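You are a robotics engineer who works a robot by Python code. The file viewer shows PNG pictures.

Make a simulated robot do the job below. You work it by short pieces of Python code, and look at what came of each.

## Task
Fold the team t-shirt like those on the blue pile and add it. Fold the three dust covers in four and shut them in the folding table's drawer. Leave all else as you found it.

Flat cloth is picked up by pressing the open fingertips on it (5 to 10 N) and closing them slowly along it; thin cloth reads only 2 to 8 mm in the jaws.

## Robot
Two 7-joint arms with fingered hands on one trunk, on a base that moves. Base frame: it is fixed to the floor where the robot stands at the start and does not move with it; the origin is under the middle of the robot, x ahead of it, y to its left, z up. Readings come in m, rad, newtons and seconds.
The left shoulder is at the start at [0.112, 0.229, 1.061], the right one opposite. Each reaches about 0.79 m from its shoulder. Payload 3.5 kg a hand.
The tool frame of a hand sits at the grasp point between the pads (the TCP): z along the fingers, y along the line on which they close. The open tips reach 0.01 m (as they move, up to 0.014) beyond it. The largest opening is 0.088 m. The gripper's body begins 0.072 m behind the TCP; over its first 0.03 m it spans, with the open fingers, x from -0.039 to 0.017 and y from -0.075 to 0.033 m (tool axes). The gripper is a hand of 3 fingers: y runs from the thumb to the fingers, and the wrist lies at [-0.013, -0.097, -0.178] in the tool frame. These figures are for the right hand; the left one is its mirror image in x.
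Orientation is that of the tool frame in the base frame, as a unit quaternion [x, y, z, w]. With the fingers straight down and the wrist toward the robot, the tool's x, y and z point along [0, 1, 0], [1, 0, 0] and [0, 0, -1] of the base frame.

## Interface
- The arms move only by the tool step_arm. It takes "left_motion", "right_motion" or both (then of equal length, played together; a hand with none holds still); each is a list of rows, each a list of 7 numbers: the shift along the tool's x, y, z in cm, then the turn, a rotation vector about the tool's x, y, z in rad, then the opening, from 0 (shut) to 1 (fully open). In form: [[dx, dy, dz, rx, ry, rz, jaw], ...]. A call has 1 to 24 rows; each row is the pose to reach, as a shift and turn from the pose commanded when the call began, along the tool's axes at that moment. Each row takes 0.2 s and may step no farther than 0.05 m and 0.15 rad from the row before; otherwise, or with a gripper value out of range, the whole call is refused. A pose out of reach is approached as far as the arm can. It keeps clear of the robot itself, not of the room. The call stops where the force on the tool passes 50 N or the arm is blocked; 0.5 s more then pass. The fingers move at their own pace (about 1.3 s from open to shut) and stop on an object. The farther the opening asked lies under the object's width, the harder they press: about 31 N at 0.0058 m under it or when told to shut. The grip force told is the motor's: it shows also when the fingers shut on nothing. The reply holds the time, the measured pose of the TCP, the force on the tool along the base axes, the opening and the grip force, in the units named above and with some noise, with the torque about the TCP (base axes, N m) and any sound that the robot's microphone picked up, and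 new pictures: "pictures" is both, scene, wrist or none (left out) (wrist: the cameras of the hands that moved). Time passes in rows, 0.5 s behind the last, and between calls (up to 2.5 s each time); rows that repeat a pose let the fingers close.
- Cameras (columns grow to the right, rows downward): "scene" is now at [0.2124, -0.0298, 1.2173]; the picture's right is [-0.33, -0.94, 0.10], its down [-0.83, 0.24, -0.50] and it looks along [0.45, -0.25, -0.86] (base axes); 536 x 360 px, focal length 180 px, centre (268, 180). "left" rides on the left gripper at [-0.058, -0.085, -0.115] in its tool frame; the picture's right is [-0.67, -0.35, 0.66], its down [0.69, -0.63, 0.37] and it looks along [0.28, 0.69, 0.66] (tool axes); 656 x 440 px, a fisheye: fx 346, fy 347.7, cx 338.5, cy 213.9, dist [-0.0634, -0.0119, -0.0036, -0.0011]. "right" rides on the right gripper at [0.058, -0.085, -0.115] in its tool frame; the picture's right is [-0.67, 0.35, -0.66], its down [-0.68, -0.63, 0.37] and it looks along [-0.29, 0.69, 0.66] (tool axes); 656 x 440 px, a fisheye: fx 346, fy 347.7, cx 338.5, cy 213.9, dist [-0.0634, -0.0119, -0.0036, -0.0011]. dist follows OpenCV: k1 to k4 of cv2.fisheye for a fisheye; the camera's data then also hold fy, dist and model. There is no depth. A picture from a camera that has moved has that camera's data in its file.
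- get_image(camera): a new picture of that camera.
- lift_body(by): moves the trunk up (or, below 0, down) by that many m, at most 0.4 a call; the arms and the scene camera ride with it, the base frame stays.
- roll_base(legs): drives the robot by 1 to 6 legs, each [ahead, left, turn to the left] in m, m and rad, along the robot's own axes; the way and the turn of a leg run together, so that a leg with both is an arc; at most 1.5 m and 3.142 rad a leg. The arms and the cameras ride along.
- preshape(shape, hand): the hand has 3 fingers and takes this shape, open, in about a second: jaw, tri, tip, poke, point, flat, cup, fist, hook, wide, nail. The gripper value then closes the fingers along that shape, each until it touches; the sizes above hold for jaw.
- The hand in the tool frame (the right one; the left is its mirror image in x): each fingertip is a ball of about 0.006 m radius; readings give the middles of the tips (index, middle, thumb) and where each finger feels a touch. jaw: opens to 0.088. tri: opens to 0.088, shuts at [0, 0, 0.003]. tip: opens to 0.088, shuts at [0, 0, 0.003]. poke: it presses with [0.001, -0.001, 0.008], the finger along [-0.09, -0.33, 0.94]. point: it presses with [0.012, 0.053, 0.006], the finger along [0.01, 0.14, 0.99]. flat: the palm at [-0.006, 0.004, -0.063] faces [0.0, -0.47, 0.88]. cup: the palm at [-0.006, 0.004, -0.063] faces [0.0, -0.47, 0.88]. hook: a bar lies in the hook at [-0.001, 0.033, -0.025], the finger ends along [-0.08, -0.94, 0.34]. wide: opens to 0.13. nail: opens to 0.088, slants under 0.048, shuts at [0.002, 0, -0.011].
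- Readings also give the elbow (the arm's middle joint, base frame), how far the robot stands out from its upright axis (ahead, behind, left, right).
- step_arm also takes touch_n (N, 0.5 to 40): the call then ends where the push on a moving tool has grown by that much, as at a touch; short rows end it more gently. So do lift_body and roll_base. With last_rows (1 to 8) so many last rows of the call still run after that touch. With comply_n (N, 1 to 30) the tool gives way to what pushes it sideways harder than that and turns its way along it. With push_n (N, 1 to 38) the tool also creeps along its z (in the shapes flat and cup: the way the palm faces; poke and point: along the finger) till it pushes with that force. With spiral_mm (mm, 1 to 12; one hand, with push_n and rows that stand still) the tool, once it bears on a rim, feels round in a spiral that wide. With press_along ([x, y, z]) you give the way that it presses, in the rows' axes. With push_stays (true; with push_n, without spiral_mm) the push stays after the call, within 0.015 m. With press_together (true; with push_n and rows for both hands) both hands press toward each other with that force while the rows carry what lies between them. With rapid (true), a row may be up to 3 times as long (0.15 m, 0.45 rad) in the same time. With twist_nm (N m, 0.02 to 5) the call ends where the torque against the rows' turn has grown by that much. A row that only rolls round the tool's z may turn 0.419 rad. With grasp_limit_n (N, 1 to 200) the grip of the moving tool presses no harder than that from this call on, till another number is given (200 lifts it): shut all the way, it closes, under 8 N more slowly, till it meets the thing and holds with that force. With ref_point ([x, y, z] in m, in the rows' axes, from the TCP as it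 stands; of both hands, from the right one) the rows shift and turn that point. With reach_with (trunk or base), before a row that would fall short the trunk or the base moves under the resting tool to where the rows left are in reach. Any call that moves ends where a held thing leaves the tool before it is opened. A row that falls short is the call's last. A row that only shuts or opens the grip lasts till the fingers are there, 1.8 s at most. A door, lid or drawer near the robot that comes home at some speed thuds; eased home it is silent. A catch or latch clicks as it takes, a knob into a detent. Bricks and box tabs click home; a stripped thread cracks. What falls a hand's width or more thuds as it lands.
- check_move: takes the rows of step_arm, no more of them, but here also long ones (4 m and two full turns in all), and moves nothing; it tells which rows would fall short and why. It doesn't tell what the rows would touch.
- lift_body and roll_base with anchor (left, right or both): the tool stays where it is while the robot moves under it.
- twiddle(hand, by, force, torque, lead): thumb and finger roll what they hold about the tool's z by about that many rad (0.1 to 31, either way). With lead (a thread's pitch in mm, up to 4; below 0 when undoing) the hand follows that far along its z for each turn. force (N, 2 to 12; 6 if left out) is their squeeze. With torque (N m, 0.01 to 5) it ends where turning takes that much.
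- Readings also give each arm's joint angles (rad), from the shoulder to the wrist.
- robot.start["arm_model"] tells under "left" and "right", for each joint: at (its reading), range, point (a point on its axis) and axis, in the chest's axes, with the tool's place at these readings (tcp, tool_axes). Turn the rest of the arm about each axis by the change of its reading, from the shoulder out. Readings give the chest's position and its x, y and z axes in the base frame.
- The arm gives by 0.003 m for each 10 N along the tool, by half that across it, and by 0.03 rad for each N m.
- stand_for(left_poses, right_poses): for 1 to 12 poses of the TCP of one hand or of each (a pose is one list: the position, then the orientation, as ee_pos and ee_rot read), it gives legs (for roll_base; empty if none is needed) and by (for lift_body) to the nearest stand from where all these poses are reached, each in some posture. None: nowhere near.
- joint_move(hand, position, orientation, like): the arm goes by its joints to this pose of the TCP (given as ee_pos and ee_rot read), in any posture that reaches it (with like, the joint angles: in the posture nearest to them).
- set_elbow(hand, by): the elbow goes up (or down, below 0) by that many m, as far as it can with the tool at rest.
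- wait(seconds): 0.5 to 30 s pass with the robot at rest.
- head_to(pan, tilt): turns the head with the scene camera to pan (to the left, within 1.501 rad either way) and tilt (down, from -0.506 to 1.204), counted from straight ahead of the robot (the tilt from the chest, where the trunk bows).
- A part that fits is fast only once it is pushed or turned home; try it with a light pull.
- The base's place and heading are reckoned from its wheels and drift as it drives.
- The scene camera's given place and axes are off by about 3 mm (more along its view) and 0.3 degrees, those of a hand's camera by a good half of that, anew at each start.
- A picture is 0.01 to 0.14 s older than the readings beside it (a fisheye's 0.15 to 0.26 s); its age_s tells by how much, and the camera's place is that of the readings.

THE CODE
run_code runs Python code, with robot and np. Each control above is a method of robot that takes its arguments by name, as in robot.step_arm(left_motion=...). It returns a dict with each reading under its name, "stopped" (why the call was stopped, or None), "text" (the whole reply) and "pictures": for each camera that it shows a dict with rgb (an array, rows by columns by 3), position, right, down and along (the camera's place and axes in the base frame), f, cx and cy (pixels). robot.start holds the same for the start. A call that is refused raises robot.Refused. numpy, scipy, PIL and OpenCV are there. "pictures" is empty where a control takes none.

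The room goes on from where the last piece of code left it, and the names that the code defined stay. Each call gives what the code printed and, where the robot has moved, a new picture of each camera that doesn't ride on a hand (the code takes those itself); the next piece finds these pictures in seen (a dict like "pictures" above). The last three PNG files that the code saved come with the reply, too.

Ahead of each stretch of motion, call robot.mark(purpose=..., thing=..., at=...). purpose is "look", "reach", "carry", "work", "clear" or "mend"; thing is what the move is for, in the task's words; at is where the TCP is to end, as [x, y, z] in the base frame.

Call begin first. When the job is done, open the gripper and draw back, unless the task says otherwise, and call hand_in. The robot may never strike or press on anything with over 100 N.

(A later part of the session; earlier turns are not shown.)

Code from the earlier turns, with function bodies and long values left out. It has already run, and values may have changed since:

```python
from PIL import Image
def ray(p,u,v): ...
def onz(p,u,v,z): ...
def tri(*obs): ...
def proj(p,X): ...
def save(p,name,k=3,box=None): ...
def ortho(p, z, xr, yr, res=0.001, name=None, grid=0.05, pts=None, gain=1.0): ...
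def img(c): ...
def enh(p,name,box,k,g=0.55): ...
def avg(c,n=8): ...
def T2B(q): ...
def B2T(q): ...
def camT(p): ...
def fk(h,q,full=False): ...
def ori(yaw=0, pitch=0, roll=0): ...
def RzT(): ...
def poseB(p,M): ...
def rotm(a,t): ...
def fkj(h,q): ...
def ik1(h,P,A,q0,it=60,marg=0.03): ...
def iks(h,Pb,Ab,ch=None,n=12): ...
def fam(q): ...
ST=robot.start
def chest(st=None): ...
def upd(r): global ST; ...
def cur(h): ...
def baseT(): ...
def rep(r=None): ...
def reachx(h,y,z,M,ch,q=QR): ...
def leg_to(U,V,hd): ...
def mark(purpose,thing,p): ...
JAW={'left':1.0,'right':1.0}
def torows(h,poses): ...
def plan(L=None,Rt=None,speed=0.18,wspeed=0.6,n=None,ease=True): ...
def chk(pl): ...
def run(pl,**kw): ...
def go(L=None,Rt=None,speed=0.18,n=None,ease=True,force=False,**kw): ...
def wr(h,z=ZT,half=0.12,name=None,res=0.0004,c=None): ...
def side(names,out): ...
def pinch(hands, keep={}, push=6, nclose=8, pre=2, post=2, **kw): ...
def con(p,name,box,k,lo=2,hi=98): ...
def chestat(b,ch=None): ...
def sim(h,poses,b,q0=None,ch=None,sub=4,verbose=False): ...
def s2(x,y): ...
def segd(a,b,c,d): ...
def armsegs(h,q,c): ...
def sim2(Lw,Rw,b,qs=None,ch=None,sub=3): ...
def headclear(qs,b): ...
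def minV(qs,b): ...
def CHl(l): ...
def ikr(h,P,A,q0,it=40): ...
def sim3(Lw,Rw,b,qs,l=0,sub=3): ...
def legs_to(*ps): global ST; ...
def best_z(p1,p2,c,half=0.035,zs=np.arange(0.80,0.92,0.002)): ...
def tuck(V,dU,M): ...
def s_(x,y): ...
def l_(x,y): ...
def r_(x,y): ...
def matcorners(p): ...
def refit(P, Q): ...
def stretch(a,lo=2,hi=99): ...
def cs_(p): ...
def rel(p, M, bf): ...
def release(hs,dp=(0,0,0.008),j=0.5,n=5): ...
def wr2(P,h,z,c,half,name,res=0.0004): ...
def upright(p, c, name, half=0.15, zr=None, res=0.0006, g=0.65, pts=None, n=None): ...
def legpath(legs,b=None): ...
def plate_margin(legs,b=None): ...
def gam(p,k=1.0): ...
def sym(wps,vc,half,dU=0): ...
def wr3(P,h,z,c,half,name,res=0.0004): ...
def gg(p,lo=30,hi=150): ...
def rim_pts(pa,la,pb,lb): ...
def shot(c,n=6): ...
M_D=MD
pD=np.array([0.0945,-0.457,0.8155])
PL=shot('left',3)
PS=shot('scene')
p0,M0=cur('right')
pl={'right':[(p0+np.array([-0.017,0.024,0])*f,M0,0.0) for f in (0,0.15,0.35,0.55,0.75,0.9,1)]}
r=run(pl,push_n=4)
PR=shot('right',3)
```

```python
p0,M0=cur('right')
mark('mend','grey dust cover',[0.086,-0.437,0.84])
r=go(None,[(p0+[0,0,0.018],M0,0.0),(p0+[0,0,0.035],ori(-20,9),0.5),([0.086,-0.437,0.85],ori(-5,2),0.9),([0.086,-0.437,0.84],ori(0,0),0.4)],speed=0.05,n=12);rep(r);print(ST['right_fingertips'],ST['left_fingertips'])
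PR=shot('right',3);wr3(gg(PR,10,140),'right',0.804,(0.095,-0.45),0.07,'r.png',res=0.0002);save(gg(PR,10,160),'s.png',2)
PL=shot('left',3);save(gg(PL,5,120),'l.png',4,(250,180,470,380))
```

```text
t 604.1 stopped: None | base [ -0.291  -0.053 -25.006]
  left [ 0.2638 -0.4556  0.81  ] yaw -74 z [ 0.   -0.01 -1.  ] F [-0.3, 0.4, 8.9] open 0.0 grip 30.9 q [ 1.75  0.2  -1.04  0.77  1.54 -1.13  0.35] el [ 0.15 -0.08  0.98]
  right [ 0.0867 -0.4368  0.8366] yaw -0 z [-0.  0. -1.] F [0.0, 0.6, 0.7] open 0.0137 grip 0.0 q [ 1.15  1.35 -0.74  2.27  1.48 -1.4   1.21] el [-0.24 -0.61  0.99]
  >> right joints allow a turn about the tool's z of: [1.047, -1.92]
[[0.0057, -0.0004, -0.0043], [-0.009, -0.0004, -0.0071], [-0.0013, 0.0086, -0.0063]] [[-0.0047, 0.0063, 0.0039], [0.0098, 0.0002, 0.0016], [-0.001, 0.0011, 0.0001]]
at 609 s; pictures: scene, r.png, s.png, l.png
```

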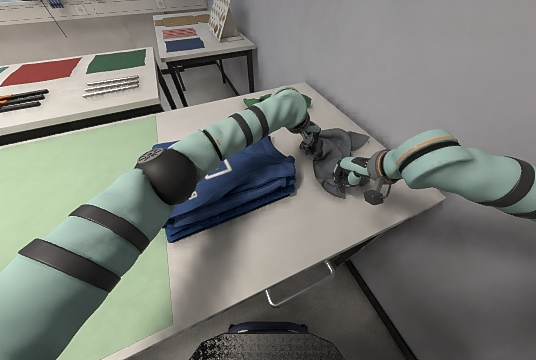

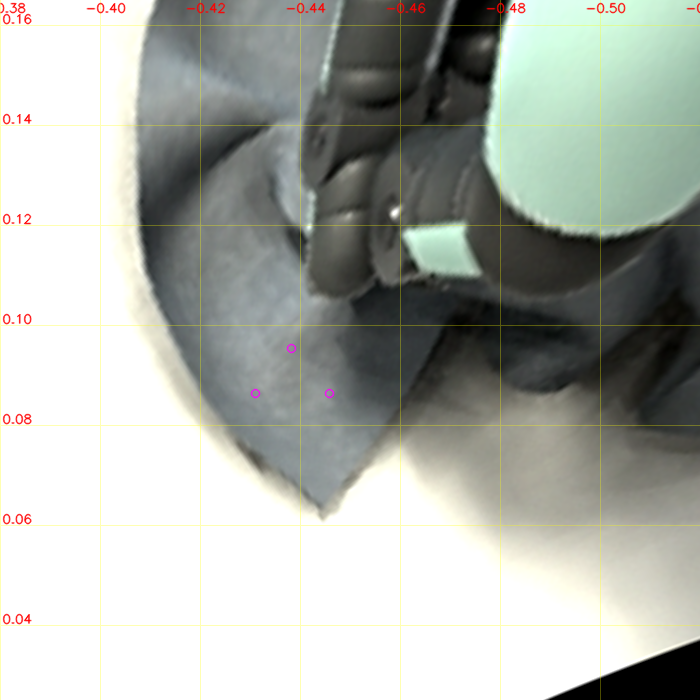

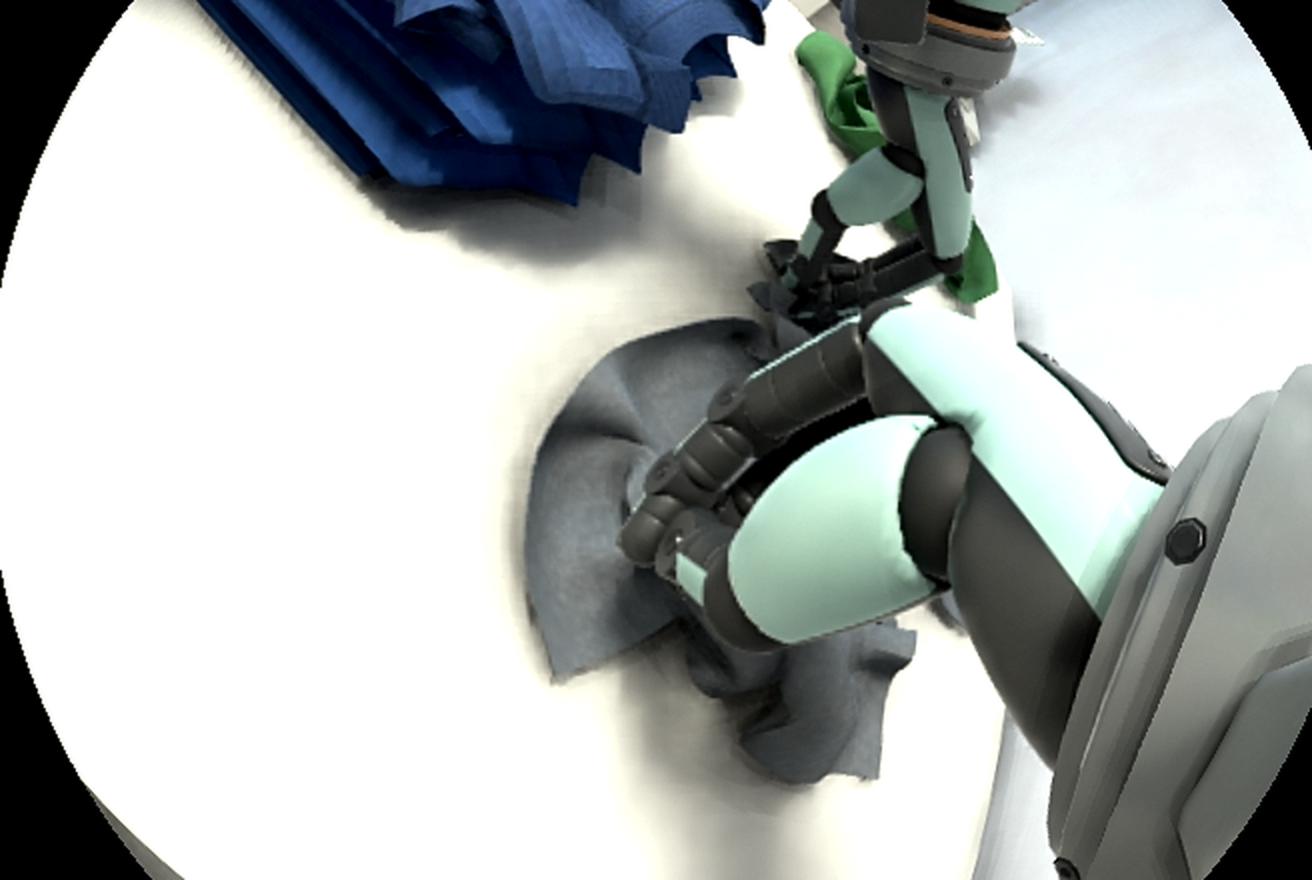

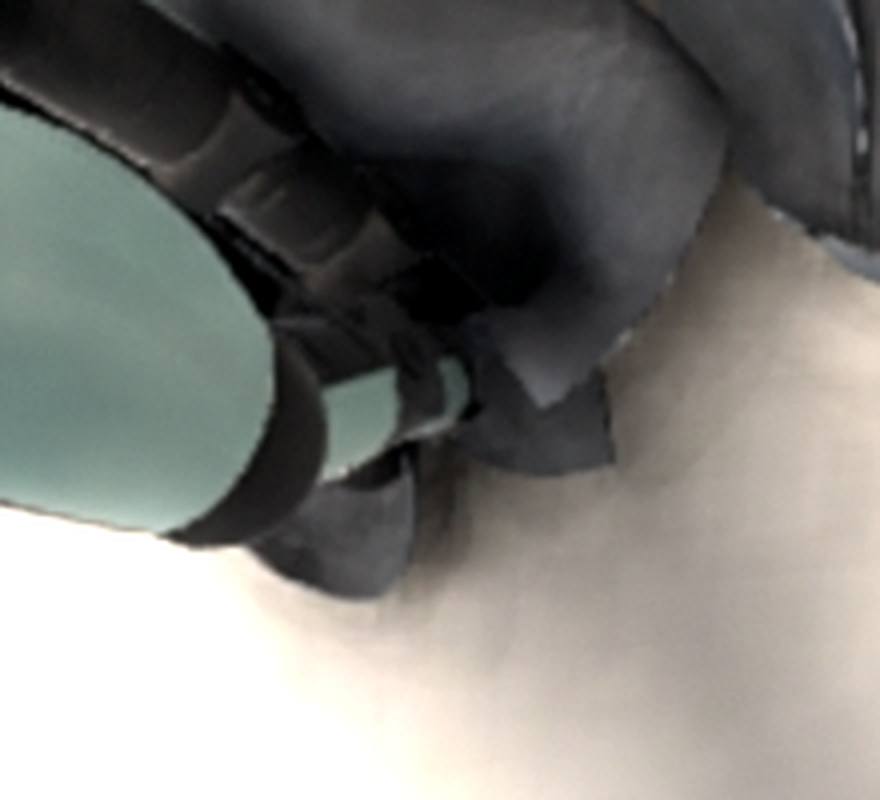

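```python
p1=np.array([0.087,-0.441,0.852]);M1=ori(5,0)
p0,M0=cur('right')
pl={'right':[((p0+p1)/2,ori(2,0),1.0),(p1,M1,1.0)]+[(p1,M1,1.0)]*5}
r=run(pl);rep(r);print(ST['right_fingertips'])
```

```text
t 613.0 stopped: None | base [ -0.291  -0.053 -25.006]
  left [ 0.2638 -0.4556  0.8099] yaw -74 z [ 0.   -0.01 -1.  ] F [0.4, 0.0, 10.9] open 0.0 grip 31.4 q [ 1.75  0.2  -1.04  0.77  1.54 -1.13  0.35] el [ 0.15 -0.08  0.98]
  right [ 0.0858 -0.4424  0.8504] yaw 5 z [-0. -0. -1.] F [-0.1, 0.1, 0.5] open 0.0824 grip 0.1 q [ 1.16  1.38 -0.71  2.24  1.58 -1.36  1.04] el [-0.25 -0.61  1.  ]
  >> right joints allow a turn about the tool's z of: [1.222, -1.745]
[[0.0056, 0.0457, 0.0027], [-0.0088, 0.0502, 0.003], [0.0009, -0.0502, 0.0007]]
at 613 s; pictures: scene
```

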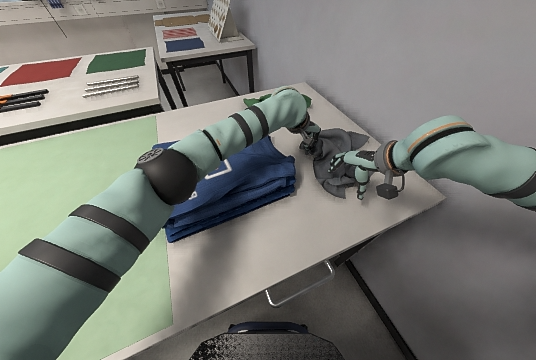

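```python
pD=np.array([0.0875,-0.441,0.814]);M1=ori(8,0)
mark('reach','grey dust cover',pD)
pl={'right':[(pD+[0,0,dz],M1,j) for dz,j in[(0.036,0.8),(0.033,0.6),(0.028,0.4),(0.02,0.38),(0.012,0.38),(0.005,0.38),(0,0.38)]]}
r=run(pl);rep(r);print(ST['right_fingertips'])
PR=shot('right',3);wr3(gg(PR,10,140),'right',0.804,(0.095,-0.45),0.07,'a.png',res=0.0002)
r=pinch(['right'],{},push=6,nclose=7,pre=2);rep(r);print(ST['right_fingertips'])
PR=shot('right',3);save(gg(PR,10,160),'r.png',4,(200,180,420,360))
```

```text
t 614.9 stopped: None | base [ -0.291  -0.053 -25.006]
  left [ 0.2638 -0.4556  0.8099] yaw -74 z [ 0.   -0.01 -1.  ] F [-0.3, 0.0, 10.5] open 0.0 grip 30.9 q [ 1.75  0.2  -1.04  0.77  1.54 -1.13  0.35] el [ 0.15 -0.08  0.98]
  right [ 0.0894 -0.4399  0.817 ] yaw 8 z [-0. -0. -1.] F [0.6, -0.1, 0.7] open 0.0321 grip 0.0 q [ 1.08  1.34 -0.73  2.22  1.48 -1.28  0.96] el [-0.25 -0.61  0.98]
  >> right joints allow a turn about the tool's z of: [1.222, -1.92]
[[0.0053, 0.0216, 0.0039], [-0.0086, 0.022, 0.0033], [0.0004, -0.0229, 0.0023]]
t 618.4 stopped: stopped in row 6 (right hand): the held thing left the tool; the commanded pose is now the measured one | base [ -0.291  -0.053 -25.006]
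  left [ 0.264  -0.4558  0.8103] yaw -74 z [ 0.   -0.01 -1.  ] F [0.1, 0.4, 1.9] open 0.0 grip 31.0 q [ 1.75  0.2  -1.04  0.77  1.54 -1.13  0.35] el [ 0.15 -0.08  0.98]
  right [ 0.088  -0.4393  0.8109] yaw 8 z [-0. -0. -1.] F [-1.9, 1.0, 7.8] open 0.0125 grip 0.1 q [ 1.06  1.33 -0.73  2.22  1.46 -1.27  0.96] el [-0.25 -0.62  0.98]
  >> right joints allow a turn about the tool's z of: [1.222, -2.094]
  >> stopped in row 6 (right hand): the held thing left the tool; the commanded pose is now the measured one
[[0.0049, 0.0143, 0.0037], [-0.009, 0.012, 0.0036], [0.0007, -0.0127, 0.0025]]
at 621 s; pictures: scene, a.png, r.png
```

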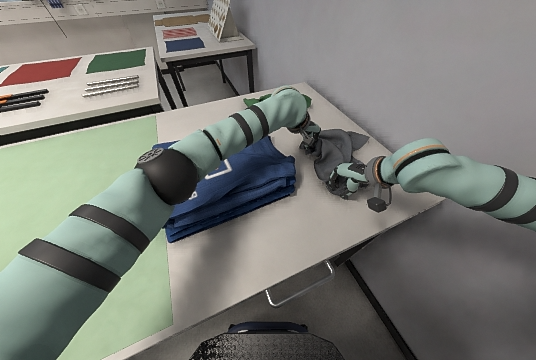

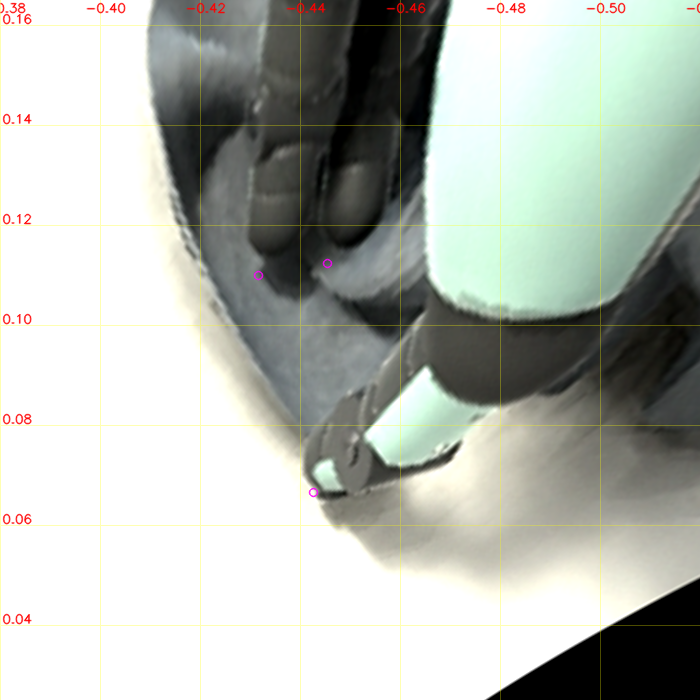

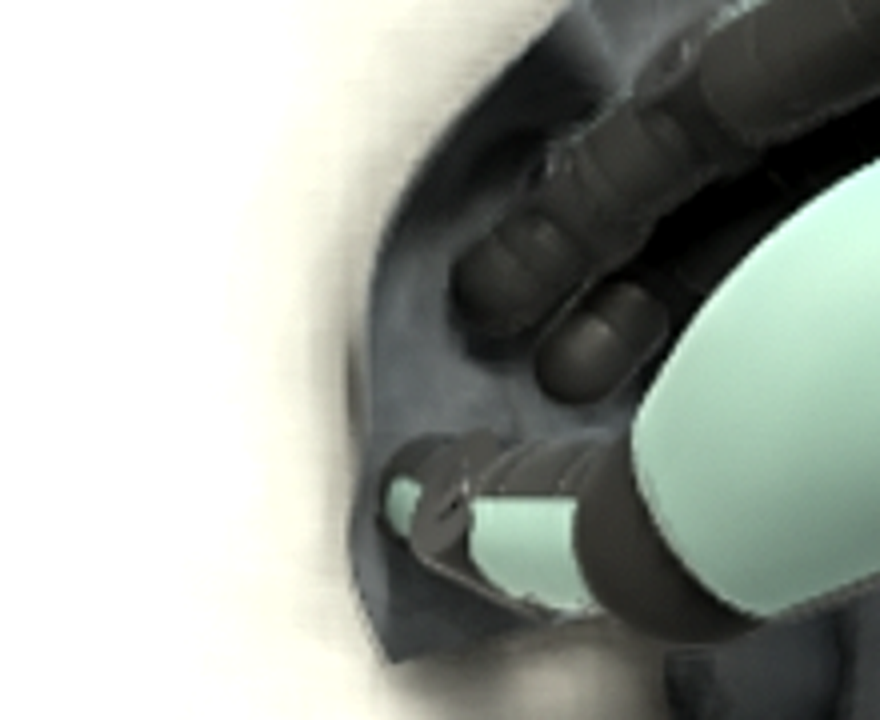

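```python
PR=shot('right',10);save(gg(PR,30,120),'r.png',8,(270,220,420,360))
PL=shot('left',6);save(gg(PL,10,130),'l.png',6,(520,0,656,200))
PS=shot('scene',10);save(gg(PS,20,130),'s.png',14,(310,150,380,210))
```

```text
at 635 s; pictures: r.png, l.png, s.png
```

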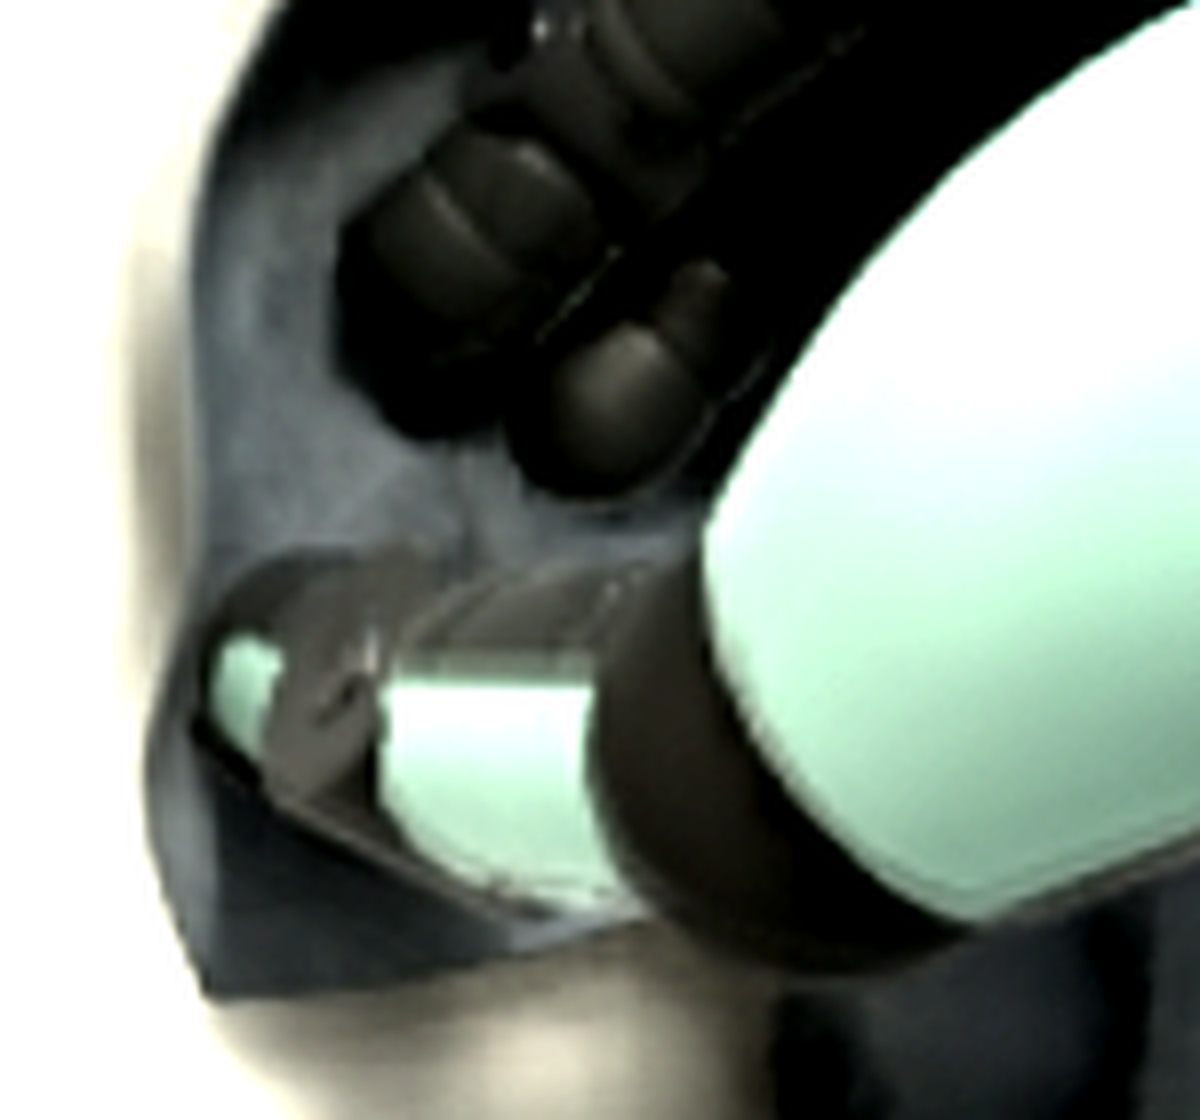

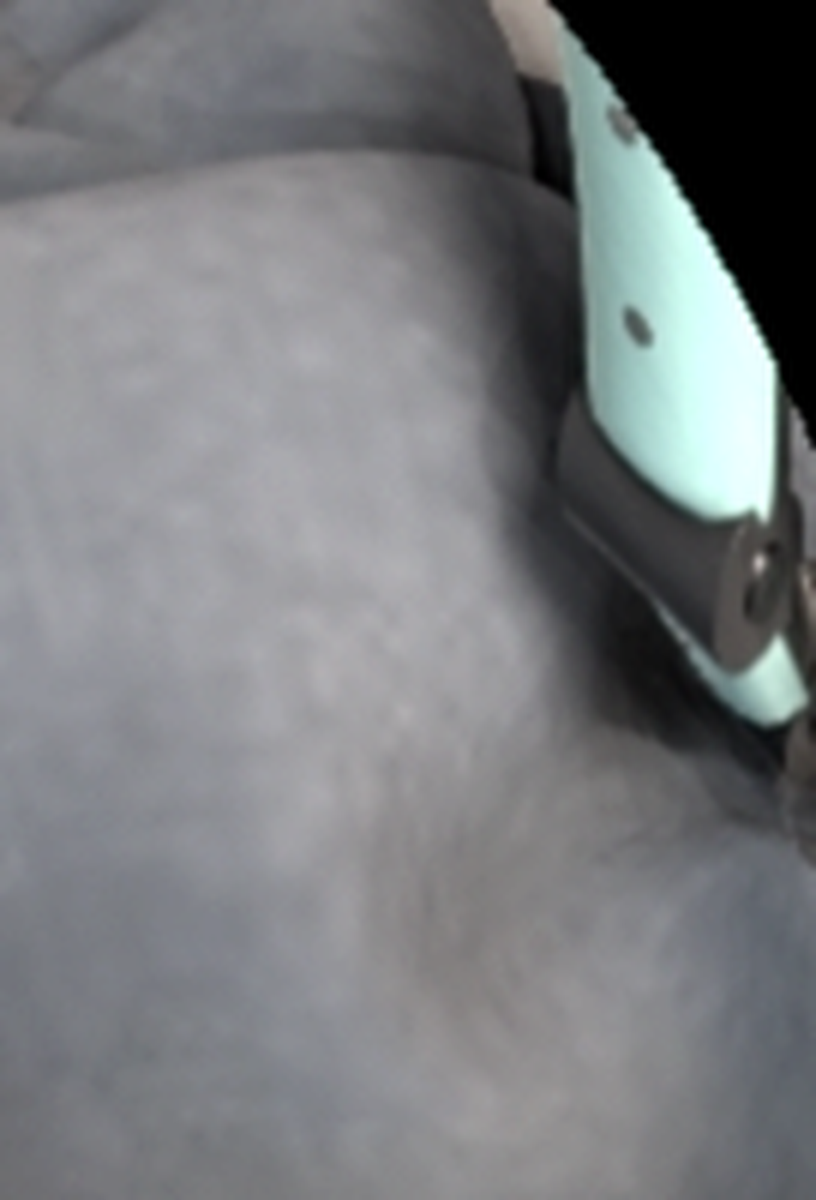

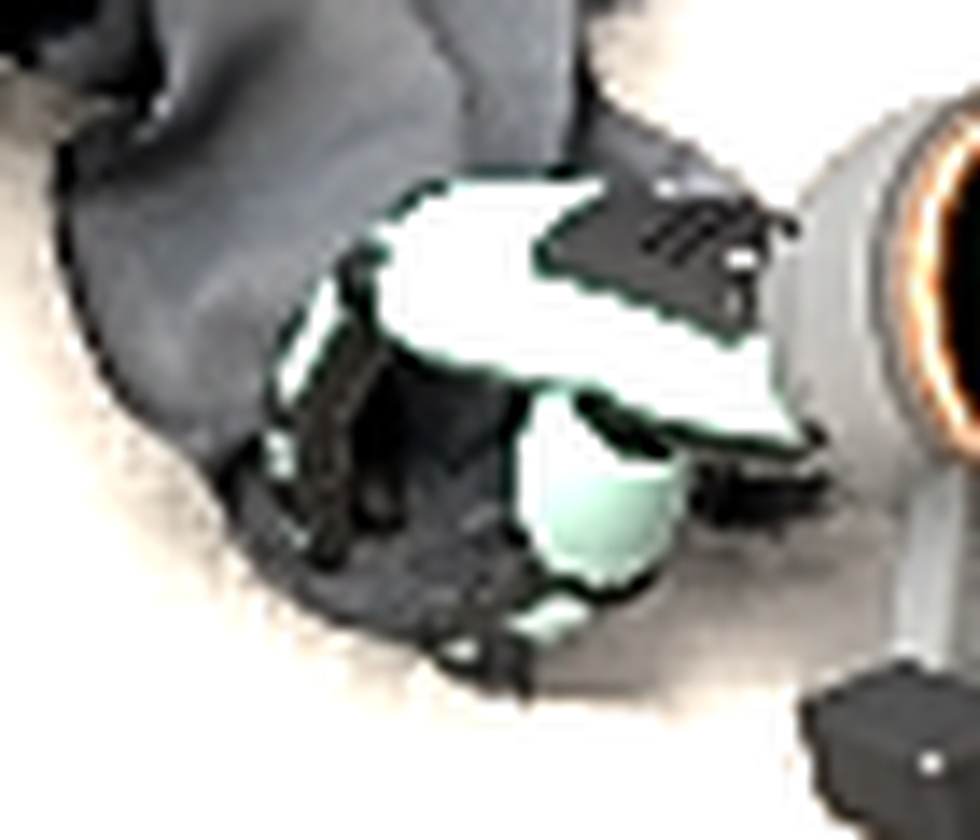

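```python
JAW['right']=0.14
p0,M0=cur('right');th=p0+M0@np.array([0.0005,-0.0127,0.0025]);print(th)
def thumb_pose(th,M,j): return th-M@np.array([0.0005,-(0.0072+0.0415*j),0.0025])
rows=[]
for f in (0.2,0.45,0.7,0.9,1,1):
    M=ori(8+4*f,16*f);j=0.14+0.2*max(0,(f-0.2)/0.8);rows.append((thumb_pose(th,M,j),M,j))
pl={'right':rows};print(chk(pl))
mark('mend','grey dust cover',rows[-1][0])
r=run(pl,push_n=4,push_stays=True);rep(r)
PR=shot('right',3);save(gg(PR,10,160),'a.png',4,(200,150,420,360))
mark('carry','grey dust cover',[0.27,-0.44,0.92])
r=go([([0.264,-0.452,0.85],None,0),([0.27,-0.44,0.92],ori(-70),0)],None,speed=0.08);rep(r)
PR=shot('right',3);save(gg(PR,10,160),'r.png',2)
PL=shot('left',3);save(gg(PL,10,160),'l.png',2)
```

```text
[ 0.0754 -0.4406  0.8084]
every row is in reach
t 636.4 stopped: None | base [ -0.291  -0.053 -25.006]
  left [ 0.2651 -0.4542  0.8105] yaw -74 z [ 0.   -0.01 -1.  ] F [-0.3, -0.7, 2.6] open 0.0 grip 30.7 q [ 1.75  0.2  -1.04  0.77  1.54 -1.13  0.35] el [ 0.15 -0.08  0.99]
  right [ 0.0951 -0.4372  0.8154] yaw 12 z [ 0.27  0.06 -0.96] F [2.2, -0.4, 7.5] open 0.0297 grip 0.0 q [ 0.8   1.38 -0.57  2.28  1.15 -0.88  0.82] el [-0.3  -0.61  0.96]
  >> right joints allow a turn about the tool's z of: [1.222, -4.712]
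t 639.3 stopped: None | base [ -0.291  -0.053 -25.006]
  left [ 0.2691 -0.4394  0.9185] yaw -70 z [ 0.  0. -1.] F [0.0, -1.0, 0.1] open 0.0 grip 30.9 q [ 1.9   0.29 -0.97  0.86  1.65 -1.38  0.56] el [ 0.16 -0.07  1.04]
  right [ 0.0954 -0.4374  0.8157] yaw 12 z [ 0.27  0.06 -0.96] F [1.9, -0.6, 6.1] open 0.0278 grip 0.1 q [ 0.8   1.38 -0.58  2.28  1.15 -0.88  0.82] el [-0.3  -0.61  0.96]
  >> left joints allow a turn about the tool's z of: [0.349, -1.047]
at 639 s; pictures: scene, a.png, r.png, l.png
```

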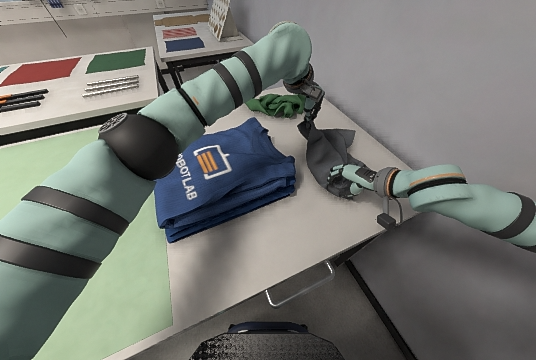

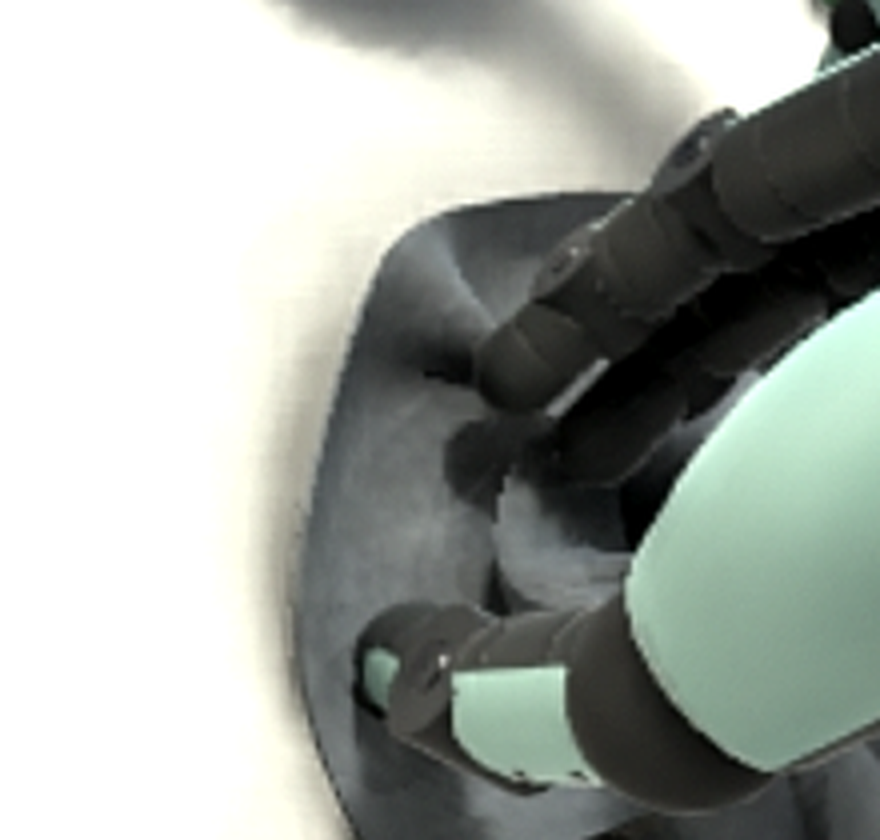

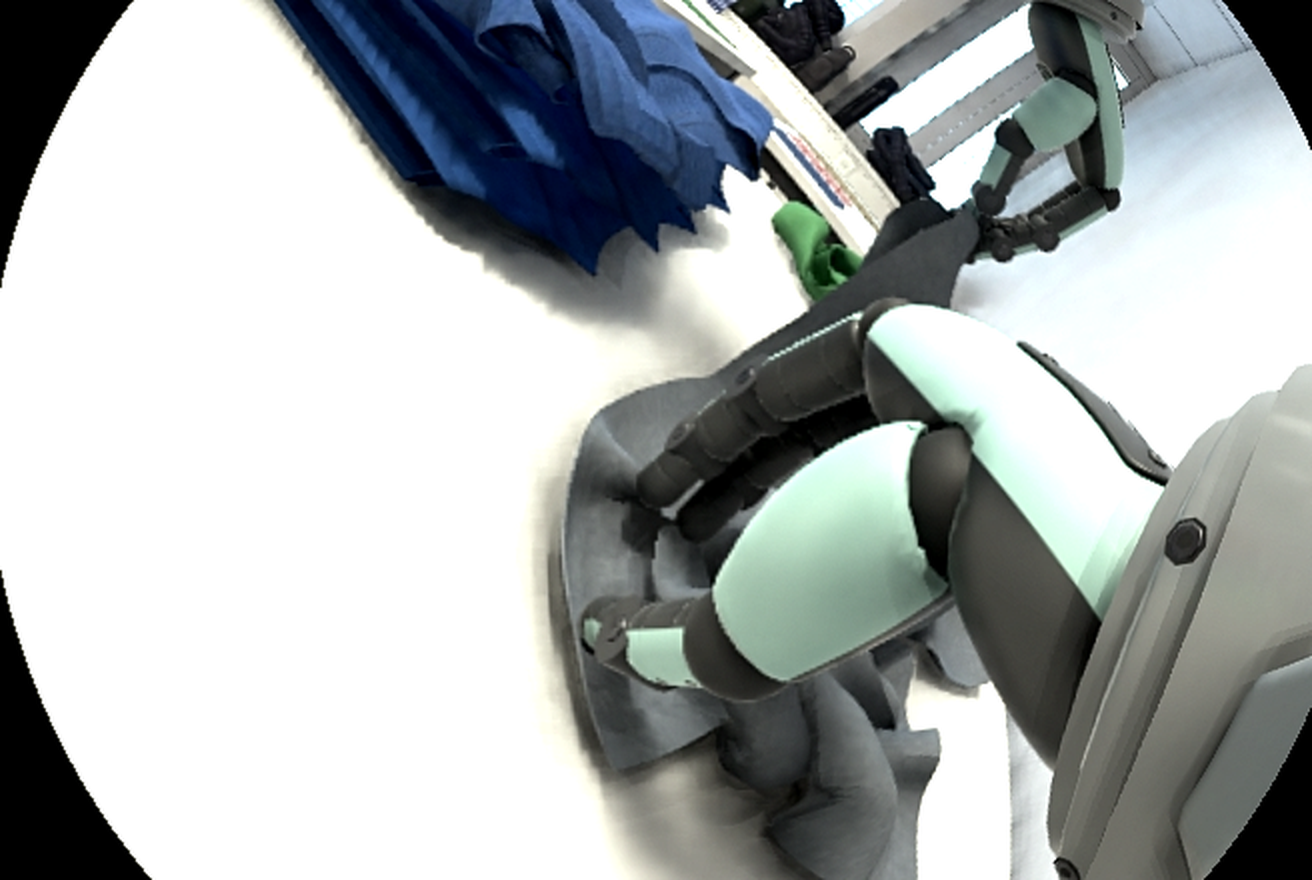

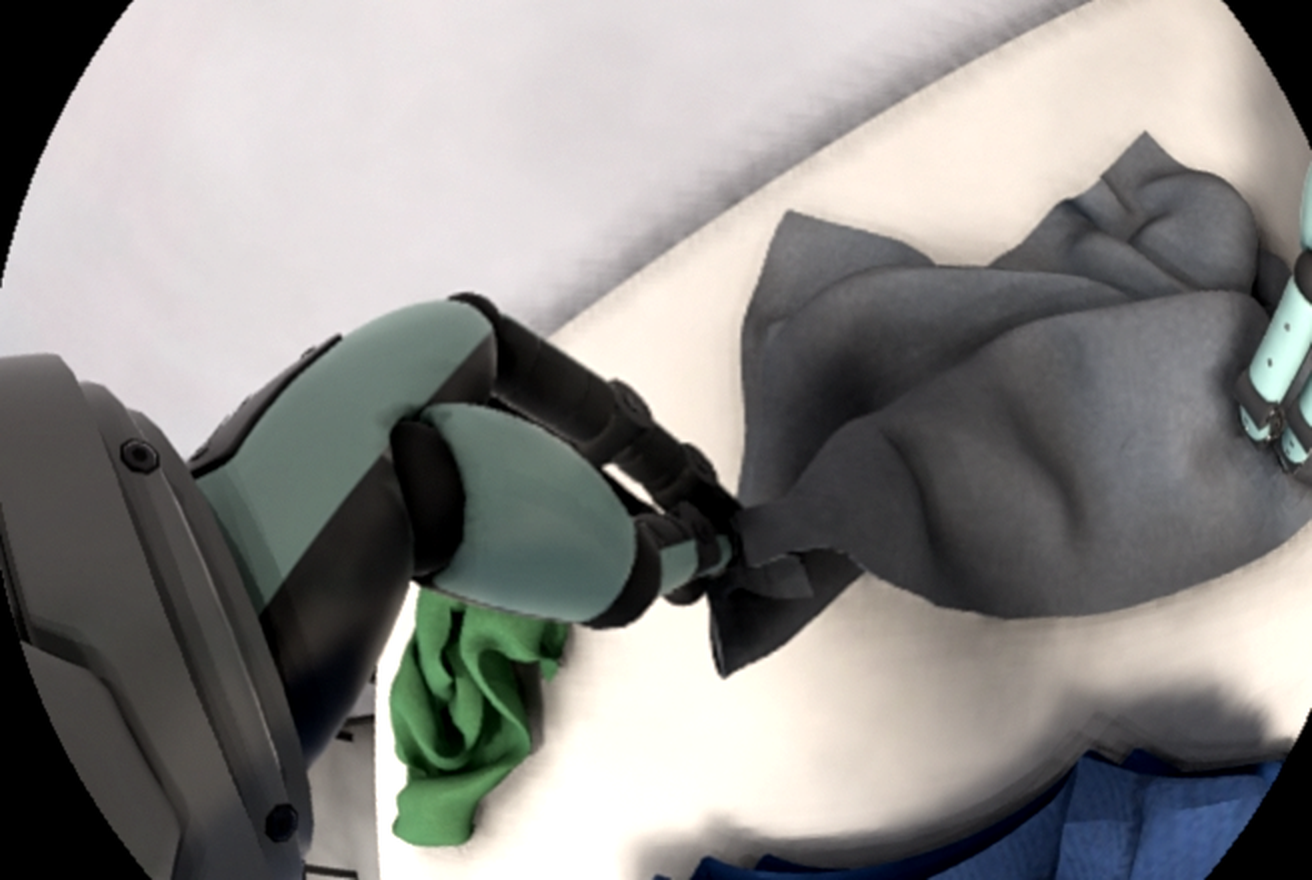

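```python
PL=shot('left',8);PR=shot('right',8);PS=shot('scene',10)
save(gg(PL,5,110),'l.png',7,(300,200,460,350))
a=Image.fromarray(gg(PR,10,130)['rgb']).crop((410,70,530,170)).resize((840,700),Image.LANCZOS)
b=Image.fromarray(gg(PS,10,140)['rgb']).crop((285,100,345,160)).resize((700,700),Image.LANCZOS)
im=Image.new('RGB',(1540,700));im.paste(a,(0,0));im.paste(b,(840,0));im.save('s.png')
wr3(gg(PR,10,140),'right',0.804,(0.085,-0.45),0.07,'r.png',res=0.0002)
print(ST['left_fingertips'])
```

```text
[[-0.0052, 0.0069, 0.0044], [0.0098, 0.0002, 0.0016], [-0.0005, 0.0028, -0.0001]]
at 639 s; pictures: l.png, s.png, r.png
```

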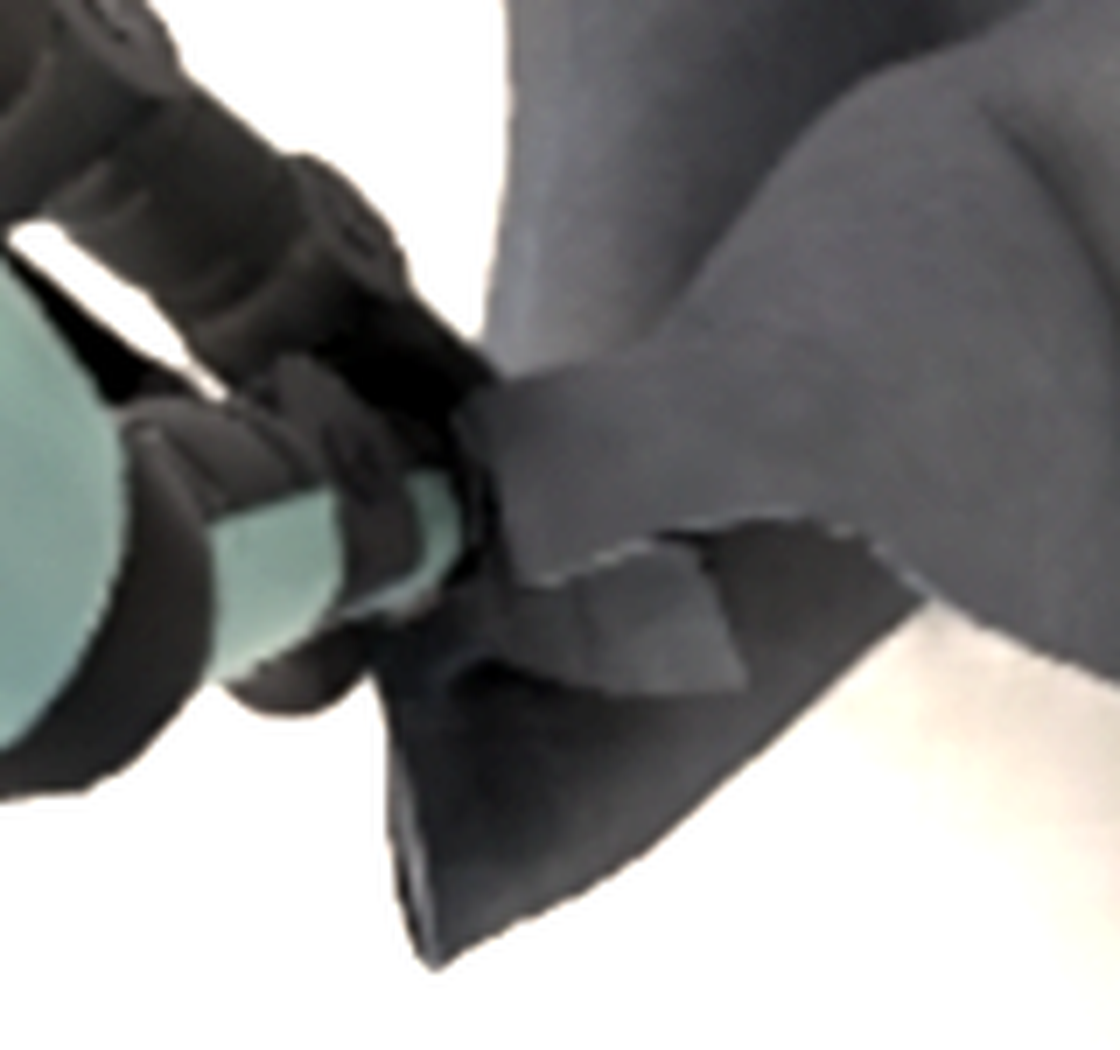

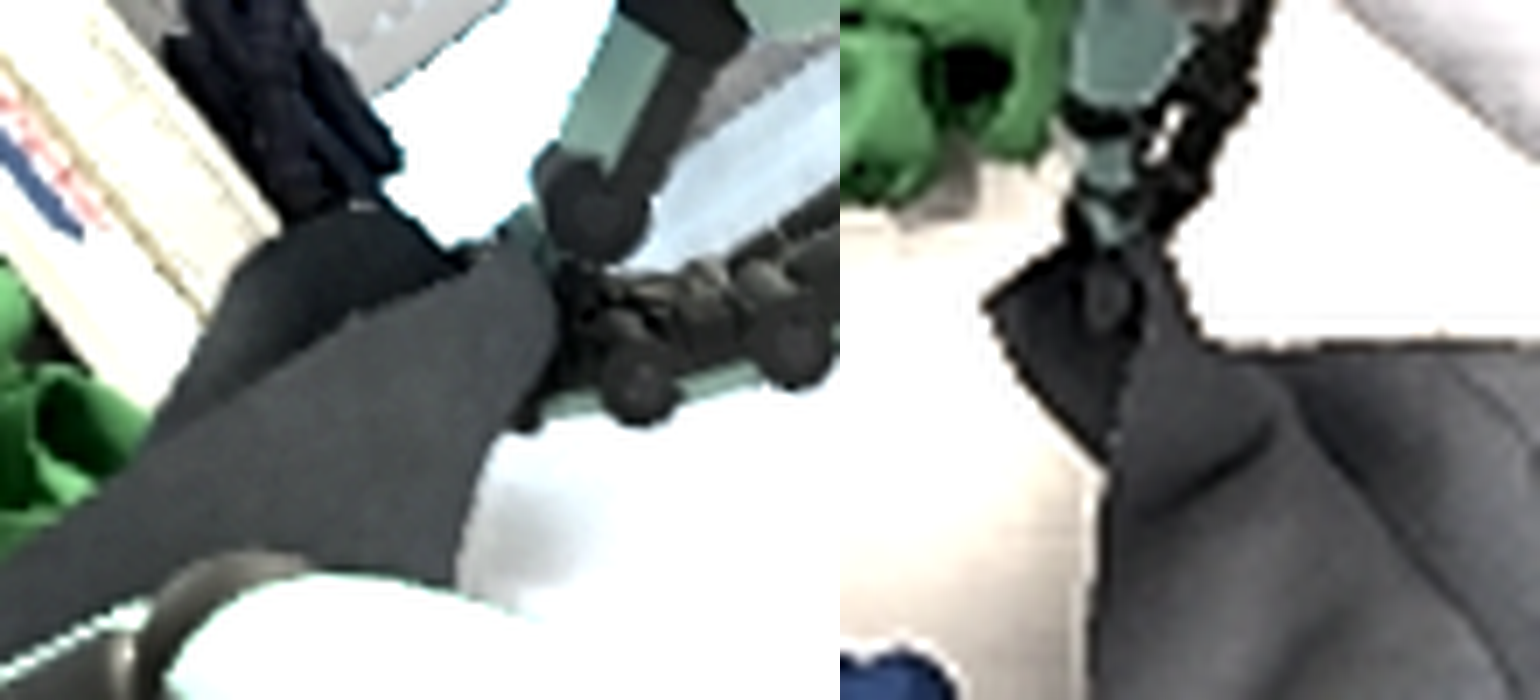

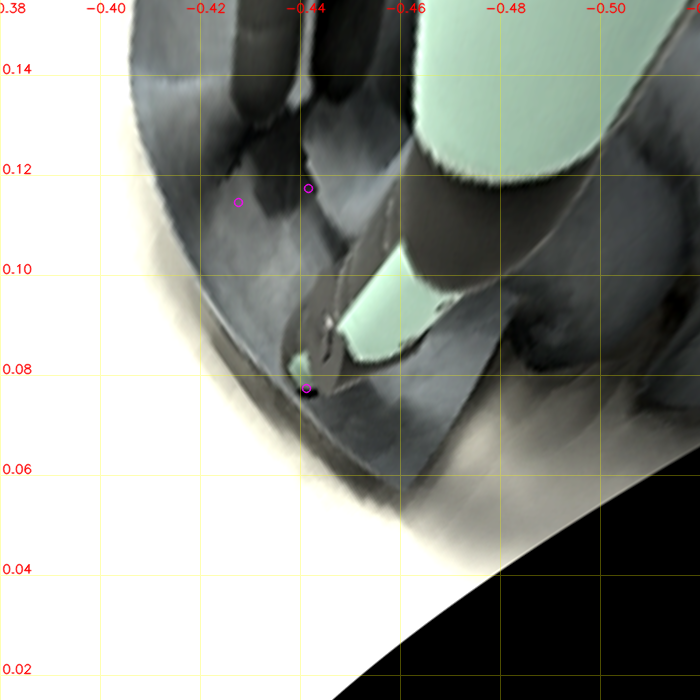

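```python
mark('carry','grey dust cover',[0.305,-0.435,0.985])
try:
    r=go([([0.305,-0.435,0.985],ori(-62),0)],None,speed=0.08);rep(r)
except RuntimeError as e: print(e)
PR=shot('right',4);save(gg(PR,10,160),'s.png',2);wr3(gg(PR,10,140),'right',0.804,(0.085,-0.45),0.07,'r.png',res=0.0002)
PL=shot('left',3);save(gg(PL,10,160),'l.png',2)
```

```text
t 641.1 stopped: None | base [ -0.291  -0.053 -25.006]
  left [ 0.3072 -0.4365  0.984 ] yaw -62 z [-0.  0. -1.] F [-1.1, -0.4, -0.5] open 0.0 grip 31.3 q [ 2.08  0.21 -0.91  0.5   1.69 -1.45  0.5 ] el [ 0.13 -0.1   1.09]
  right [ 0.0949 -0.4385  0.817 ] yaw 12 z [ 0.27  0.06 -0.96] F [1.6, 0.5, 5.1] open 0.0283 grip 0.2 q [ 0.8   1.38 -0.57  2.28  1.16 -0.88  0.82] el [-0.3  -0.62  0.96]
  >> left joints allow a turn about the tool's z of: [0.175, -0.524]
at 641 s; pictures: scene, s.png, r.png, l.png
```

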